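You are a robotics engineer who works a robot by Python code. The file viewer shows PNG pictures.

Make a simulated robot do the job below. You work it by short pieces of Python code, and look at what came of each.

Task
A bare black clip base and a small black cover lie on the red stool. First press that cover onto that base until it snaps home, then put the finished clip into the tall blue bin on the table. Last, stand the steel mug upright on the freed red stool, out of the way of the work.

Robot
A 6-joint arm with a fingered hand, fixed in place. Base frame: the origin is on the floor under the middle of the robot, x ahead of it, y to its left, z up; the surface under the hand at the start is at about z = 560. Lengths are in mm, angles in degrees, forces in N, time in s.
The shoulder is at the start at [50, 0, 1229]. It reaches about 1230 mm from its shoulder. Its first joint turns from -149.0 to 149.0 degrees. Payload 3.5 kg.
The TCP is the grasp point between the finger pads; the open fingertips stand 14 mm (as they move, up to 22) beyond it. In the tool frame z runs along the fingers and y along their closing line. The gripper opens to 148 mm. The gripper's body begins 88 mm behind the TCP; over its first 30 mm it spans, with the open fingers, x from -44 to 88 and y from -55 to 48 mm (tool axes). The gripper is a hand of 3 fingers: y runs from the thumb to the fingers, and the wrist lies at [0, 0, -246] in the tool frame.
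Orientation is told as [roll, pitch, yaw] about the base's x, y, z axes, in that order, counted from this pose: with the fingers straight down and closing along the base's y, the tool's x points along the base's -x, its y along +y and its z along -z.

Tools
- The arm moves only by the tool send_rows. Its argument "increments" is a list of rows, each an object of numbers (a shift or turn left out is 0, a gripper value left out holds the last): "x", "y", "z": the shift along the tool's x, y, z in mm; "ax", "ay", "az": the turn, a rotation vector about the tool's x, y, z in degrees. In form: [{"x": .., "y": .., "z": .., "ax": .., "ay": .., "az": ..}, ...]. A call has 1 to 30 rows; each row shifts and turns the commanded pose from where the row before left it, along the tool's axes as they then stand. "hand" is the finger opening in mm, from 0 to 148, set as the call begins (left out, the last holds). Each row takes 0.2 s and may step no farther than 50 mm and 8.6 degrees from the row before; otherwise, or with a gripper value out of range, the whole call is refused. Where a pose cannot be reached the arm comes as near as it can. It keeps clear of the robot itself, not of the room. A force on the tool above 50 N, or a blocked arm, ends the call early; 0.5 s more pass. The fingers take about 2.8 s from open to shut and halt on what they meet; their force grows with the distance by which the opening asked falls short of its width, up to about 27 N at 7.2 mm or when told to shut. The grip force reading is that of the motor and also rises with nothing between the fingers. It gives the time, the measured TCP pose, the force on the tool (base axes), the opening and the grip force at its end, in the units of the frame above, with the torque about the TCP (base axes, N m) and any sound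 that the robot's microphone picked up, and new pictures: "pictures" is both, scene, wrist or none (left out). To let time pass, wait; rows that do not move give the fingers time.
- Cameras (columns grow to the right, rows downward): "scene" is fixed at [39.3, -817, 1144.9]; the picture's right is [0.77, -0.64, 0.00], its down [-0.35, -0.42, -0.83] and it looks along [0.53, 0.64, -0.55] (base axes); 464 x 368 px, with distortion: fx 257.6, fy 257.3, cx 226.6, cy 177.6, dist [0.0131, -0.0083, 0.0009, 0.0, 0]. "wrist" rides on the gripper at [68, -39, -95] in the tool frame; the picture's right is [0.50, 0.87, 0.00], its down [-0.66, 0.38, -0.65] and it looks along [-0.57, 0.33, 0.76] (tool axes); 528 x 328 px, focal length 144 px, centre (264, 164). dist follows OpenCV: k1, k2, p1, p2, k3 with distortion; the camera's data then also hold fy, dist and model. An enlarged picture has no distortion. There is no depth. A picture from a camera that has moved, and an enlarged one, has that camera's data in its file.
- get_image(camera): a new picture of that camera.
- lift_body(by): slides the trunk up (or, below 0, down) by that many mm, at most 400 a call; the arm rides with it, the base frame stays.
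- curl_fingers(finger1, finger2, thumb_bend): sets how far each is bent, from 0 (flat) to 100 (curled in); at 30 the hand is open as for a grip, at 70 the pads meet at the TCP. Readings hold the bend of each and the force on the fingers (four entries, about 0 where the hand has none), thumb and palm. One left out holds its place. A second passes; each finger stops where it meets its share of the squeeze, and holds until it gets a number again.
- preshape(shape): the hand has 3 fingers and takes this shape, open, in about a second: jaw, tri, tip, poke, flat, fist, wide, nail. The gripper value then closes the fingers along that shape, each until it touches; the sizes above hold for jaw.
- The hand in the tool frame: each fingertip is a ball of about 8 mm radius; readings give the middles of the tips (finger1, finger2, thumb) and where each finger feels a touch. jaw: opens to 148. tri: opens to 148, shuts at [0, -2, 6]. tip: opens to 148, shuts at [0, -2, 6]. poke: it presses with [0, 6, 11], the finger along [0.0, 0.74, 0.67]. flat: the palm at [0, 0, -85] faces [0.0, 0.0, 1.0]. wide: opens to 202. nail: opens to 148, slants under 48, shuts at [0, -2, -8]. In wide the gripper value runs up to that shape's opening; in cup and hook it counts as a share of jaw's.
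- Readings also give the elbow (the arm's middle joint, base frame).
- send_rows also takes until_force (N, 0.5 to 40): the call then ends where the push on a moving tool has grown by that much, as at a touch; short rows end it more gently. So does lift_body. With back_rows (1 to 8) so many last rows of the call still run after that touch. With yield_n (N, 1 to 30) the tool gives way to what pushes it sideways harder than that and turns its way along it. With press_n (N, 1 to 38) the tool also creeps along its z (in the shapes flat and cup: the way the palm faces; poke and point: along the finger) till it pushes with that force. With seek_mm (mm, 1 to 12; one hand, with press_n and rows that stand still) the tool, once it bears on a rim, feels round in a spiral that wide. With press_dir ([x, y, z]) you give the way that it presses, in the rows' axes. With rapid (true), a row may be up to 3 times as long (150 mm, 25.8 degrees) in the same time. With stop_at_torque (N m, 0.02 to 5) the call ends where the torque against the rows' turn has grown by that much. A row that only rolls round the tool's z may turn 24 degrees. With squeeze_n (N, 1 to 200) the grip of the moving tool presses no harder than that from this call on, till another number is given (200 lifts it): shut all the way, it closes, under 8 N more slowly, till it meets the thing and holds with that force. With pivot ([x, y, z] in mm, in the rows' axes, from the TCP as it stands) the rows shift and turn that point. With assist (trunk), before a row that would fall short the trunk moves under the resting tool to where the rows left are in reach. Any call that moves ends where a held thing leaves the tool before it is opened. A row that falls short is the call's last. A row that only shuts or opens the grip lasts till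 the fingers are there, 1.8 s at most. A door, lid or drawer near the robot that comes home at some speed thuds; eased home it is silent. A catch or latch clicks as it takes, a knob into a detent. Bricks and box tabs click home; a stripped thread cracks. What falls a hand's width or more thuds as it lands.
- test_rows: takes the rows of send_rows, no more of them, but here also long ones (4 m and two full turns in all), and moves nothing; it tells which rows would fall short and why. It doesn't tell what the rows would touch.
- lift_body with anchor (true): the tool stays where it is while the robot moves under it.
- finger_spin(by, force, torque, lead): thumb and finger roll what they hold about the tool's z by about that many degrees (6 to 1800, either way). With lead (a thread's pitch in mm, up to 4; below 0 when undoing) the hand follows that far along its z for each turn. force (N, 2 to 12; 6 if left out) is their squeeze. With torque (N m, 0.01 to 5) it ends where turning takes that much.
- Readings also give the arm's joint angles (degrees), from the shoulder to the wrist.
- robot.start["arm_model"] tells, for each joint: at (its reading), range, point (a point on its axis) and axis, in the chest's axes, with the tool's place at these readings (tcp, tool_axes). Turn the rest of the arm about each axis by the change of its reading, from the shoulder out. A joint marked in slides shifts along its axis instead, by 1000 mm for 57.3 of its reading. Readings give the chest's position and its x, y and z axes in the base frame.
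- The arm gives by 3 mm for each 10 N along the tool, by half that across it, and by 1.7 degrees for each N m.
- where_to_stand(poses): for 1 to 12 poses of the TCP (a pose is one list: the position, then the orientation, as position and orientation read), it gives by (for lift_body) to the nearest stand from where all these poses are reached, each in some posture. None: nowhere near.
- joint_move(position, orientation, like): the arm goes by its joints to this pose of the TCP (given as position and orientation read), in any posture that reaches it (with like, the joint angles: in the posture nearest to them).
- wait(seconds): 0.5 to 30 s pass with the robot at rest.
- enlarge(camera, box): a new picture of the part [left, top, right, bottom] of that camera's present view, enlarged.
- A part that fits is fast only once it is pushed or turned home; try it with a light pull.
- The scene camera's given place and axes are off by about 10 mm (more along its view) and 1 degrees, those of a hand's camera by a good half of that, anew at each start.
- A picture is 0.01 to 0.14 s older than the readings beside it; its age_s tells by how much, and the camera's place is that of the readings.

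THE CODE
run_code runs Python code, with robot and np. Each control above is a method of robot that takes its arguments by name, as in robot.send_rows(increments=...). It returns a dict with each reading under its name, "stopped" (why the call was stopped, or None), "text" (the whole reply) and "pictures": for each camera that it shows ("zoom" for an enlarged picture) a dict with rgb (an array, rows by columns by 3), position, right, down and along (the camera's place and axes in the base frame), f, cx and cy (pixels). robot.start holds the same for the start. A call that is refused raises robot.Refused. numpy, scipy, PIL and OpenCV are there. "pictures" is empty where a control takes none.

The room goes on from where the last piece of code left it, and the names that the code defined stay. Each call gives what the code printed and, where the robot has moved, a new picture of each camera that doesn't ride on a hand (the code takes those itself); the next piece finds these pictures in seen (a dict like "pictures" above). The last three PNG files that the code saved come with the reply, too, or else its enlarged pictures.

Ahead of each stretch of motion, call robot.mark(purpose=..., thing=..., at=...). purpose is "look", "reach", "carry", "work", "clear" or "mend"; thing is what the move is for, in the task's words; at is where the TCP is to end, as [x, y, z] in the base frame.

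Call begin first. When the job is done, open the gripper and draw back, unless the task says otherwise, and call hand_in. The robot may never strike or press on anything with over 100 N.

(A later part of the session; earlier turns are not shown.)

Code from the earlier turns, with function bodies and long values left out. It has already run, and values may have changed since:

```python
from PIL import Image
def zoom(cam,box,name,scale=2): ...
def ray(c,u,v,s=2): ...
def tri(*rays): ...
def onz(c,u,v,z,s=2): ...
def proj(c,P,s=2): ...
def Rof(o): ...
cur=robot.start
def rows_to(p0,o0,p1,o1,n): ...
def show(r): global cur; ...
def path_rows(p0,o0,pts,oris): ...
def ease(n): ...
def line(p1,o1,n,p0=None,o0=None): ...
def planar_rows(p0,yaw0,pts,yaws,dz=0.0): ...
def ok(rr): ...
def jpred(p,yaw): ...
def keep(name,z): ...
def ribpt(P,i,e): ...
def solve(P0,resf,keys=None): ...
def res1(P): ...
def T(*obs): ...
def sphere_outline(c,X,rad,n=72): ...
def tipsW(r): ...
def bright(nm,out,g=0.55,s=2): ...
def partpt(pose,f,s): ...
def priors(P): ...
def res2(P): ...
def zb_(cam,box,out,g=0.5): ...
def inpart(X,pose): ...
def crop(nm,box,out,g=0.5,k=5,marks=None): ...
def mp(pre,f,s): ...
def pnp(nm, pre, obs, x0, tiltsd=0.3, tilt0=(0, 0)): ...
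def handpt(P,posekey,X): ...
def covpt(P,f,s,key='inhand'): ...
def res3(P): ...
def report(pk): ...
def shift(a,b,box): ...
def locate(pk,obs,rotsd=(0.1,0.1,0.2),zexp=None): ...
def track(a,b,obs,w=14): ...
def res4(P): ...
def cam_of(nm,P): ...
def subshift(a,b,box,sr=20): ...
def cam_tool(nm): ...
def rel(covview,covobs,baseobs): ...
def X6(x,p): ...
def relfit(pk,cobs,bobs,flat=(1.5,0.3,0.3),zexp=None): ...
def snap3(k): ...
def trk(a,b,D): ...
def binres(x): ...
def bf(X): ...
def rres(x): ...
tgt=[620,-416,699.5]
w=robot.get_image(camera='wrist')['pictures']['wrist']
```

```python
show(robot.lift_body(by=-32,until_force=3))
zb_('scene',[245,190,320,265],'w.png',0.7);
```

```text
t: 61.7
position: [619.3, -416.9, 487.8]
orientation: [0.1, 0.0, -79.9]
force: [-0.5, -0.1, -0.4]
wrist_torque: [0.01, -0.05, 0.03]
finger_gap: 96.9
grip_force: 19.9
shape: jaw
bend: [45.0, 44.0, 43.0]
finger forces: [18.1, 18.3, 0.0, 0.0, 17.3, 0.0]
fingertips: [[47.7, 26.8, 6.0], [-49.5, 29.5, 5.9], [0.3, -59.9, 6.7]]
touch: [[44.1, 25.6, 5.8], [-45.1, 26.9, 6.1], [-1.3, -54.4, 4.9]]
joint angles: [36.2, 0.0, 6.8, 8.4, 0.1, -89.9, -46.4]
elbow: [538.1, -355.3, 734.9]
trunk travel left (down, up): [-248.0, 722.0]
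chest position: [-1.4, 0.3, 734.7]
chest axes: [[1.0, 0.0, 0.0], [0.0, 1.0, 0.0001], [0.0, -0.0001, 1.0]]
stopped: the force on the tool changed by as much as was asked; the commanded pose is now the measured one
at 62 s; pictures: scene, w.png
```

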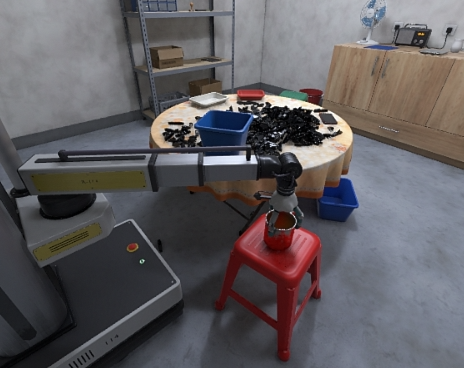

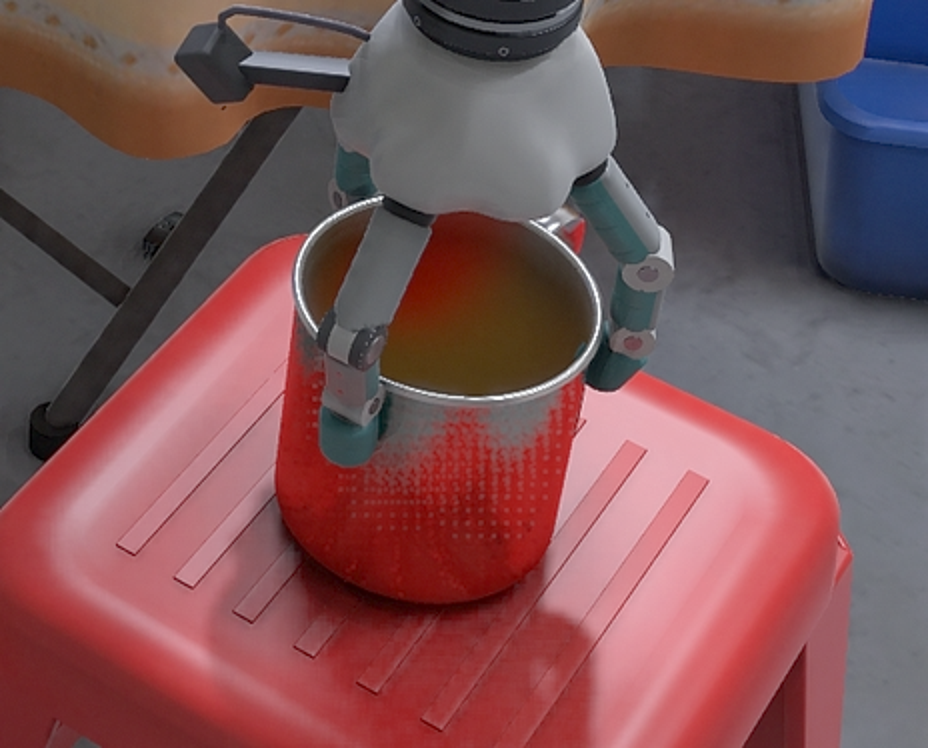

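```python
robot.mark(purpose='clear',thing='steel mug',at=[619,-417,690])
show(robot.send_rows(increments=[{}],hand=148))
if cur['finger_gap']>140:
    show(robot.lift_body(by=200))
zoom('wrist',[170,10,370,170],'z1.png')
zb_('scene',[228,190,335,290],'w.png',0.8);
zb_('scene',[140,80,360,200],'z2.png',0.8);
```

```text
t: 63.5
position: [619.4, -416.8, 488.0]
orientation: [0.0, 0.0, -79.9]
force: [0.4, 0.6, 0.1]
mean force: [-0.09, 0.14, -0.41]
wrist_torque: [-0.02, -0.02, -0.03]
finger_gap: 148.1
grip_force: 0.1
shape: jaw
bend: [30.0, 30.0, 30.0]
finger forces: [0.0, 0.0, 0.0, 0.0, 0.0, 0.0]
fingertips: [[70.6, 41.6, 6.1], [-71.3, 41.0, 6.1], [-0.6, -81.7, 6.2]]
joint angles: [36.2, 0.0, 6.8, 8.4, 0.1, -89.9, -46.4]
elbow: [539.6, -355.1, 732.4]
joints allow a turn about the tool's z of: [210.0, -120.0]
trunk travel left (down, up): [-248.0, 722.0]
chest position: [-1.4, 0.3, 734.9]
chest axes: [[1.0, 0.0, 0.0], [0.0, 1.0, 0.0], [0.0, 0.0, 1.0]]
t: 66.1
position: [620.5, -416.8, 688.7]
orientation: [0.0, 0.0, -79.9]
force: [0.4, 0.1, 0.8]
wrist_torque: [0.01, -0.05, 0.0]
finger_gap: 148.1
grip_force: 0.1
shape: jaw
bend: [30.0, 30.0, 30.0]
finger forces: [0.0, 0.1, 0.1, 0.0, 0.1, 0.0]
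fingertips: [[70.6, 41.6, 6.1], [-71.3, 41.0, 6.1], [0.5, -83.2, 5.7]]
joint angles: [36.2, 0.0, 6.8, 8.4, 0.1, -89.9, -46.4]
elbow: [539.0, -358.2, 935.1]
trunk travel left (down, up): [-448.0, 522.0]
chest position: [0.3, -0.6, 934.3]
chest axes: [[1.0, 0.0, 0.0], [0.0, 1.0, 0.0], [0.0, 0.0, 1.0]]
at 66 s; pictures: scene, z1.png, w.png, z2.png
```

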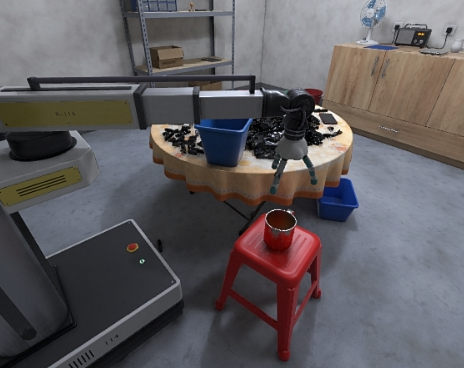

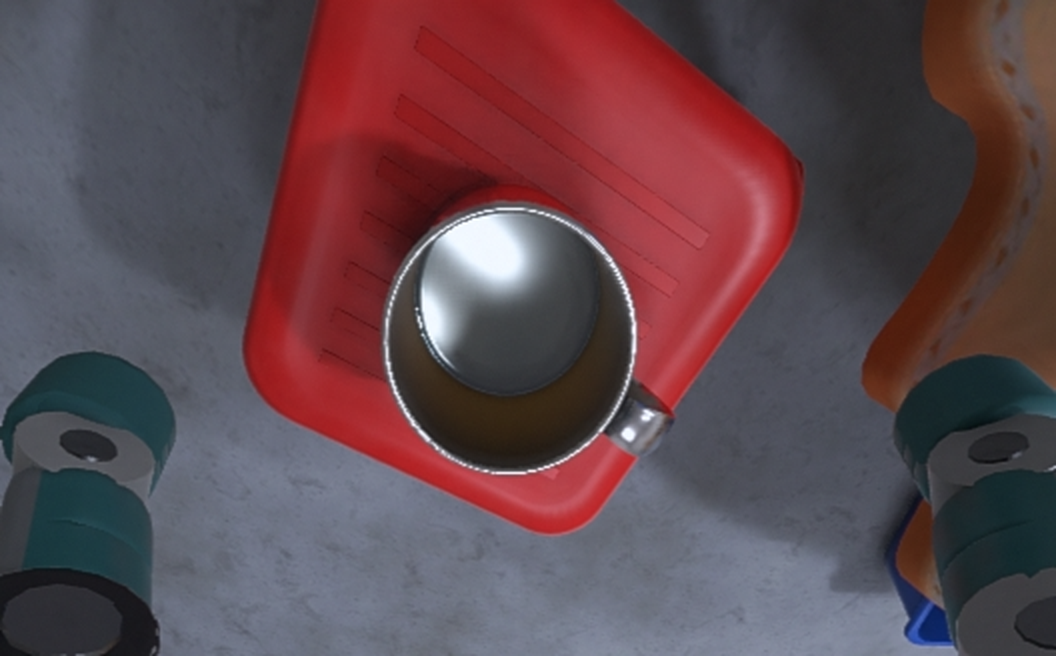

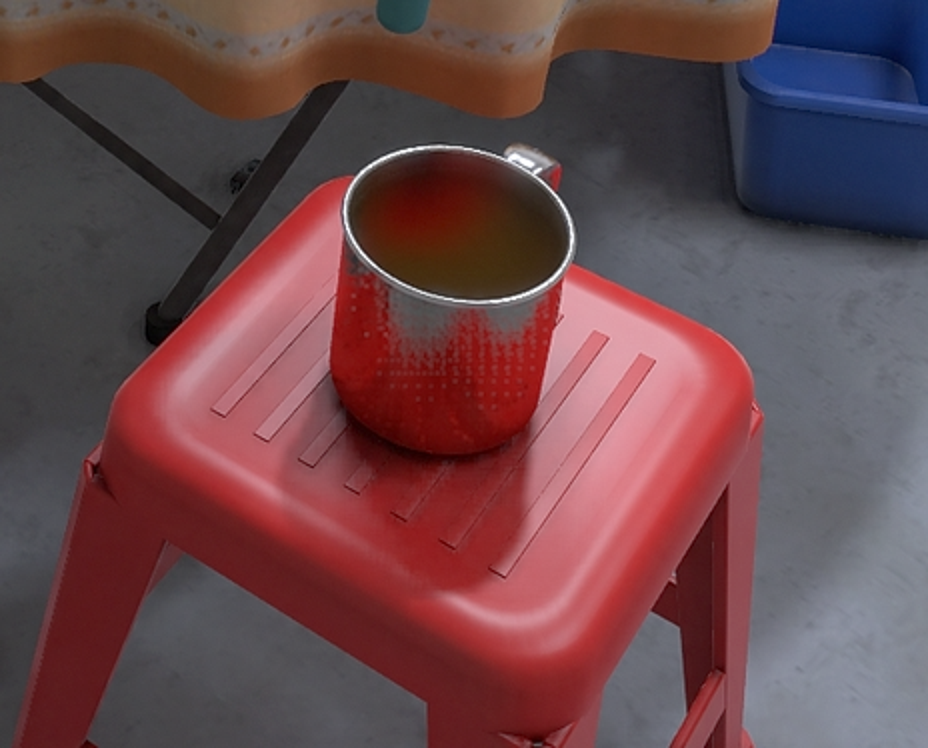

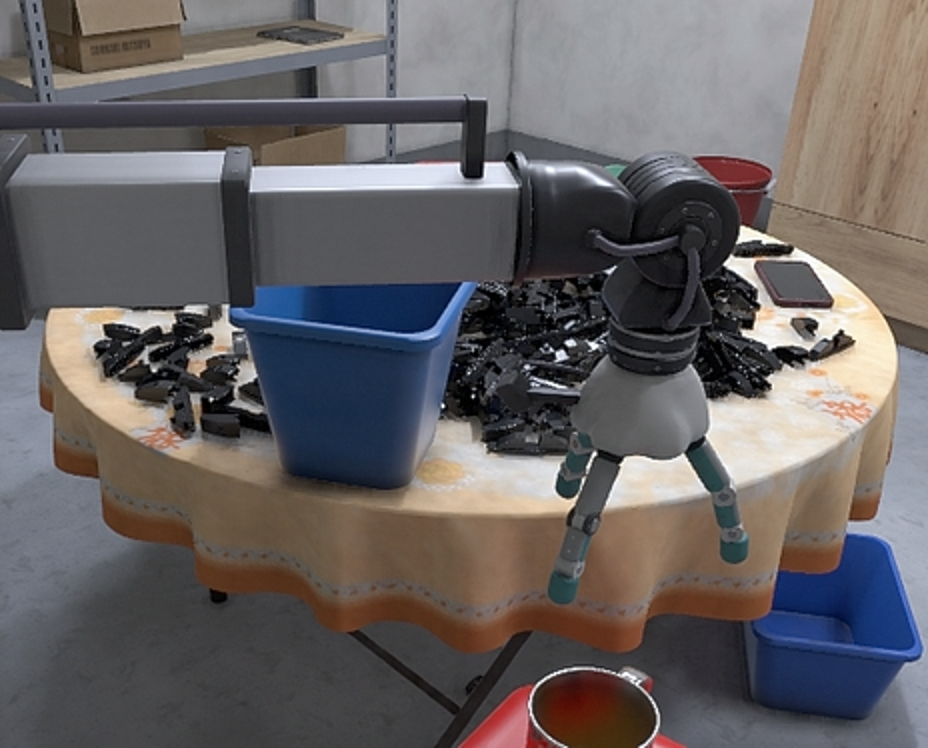

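Request:
hand_in()

```text
Handed in.
```

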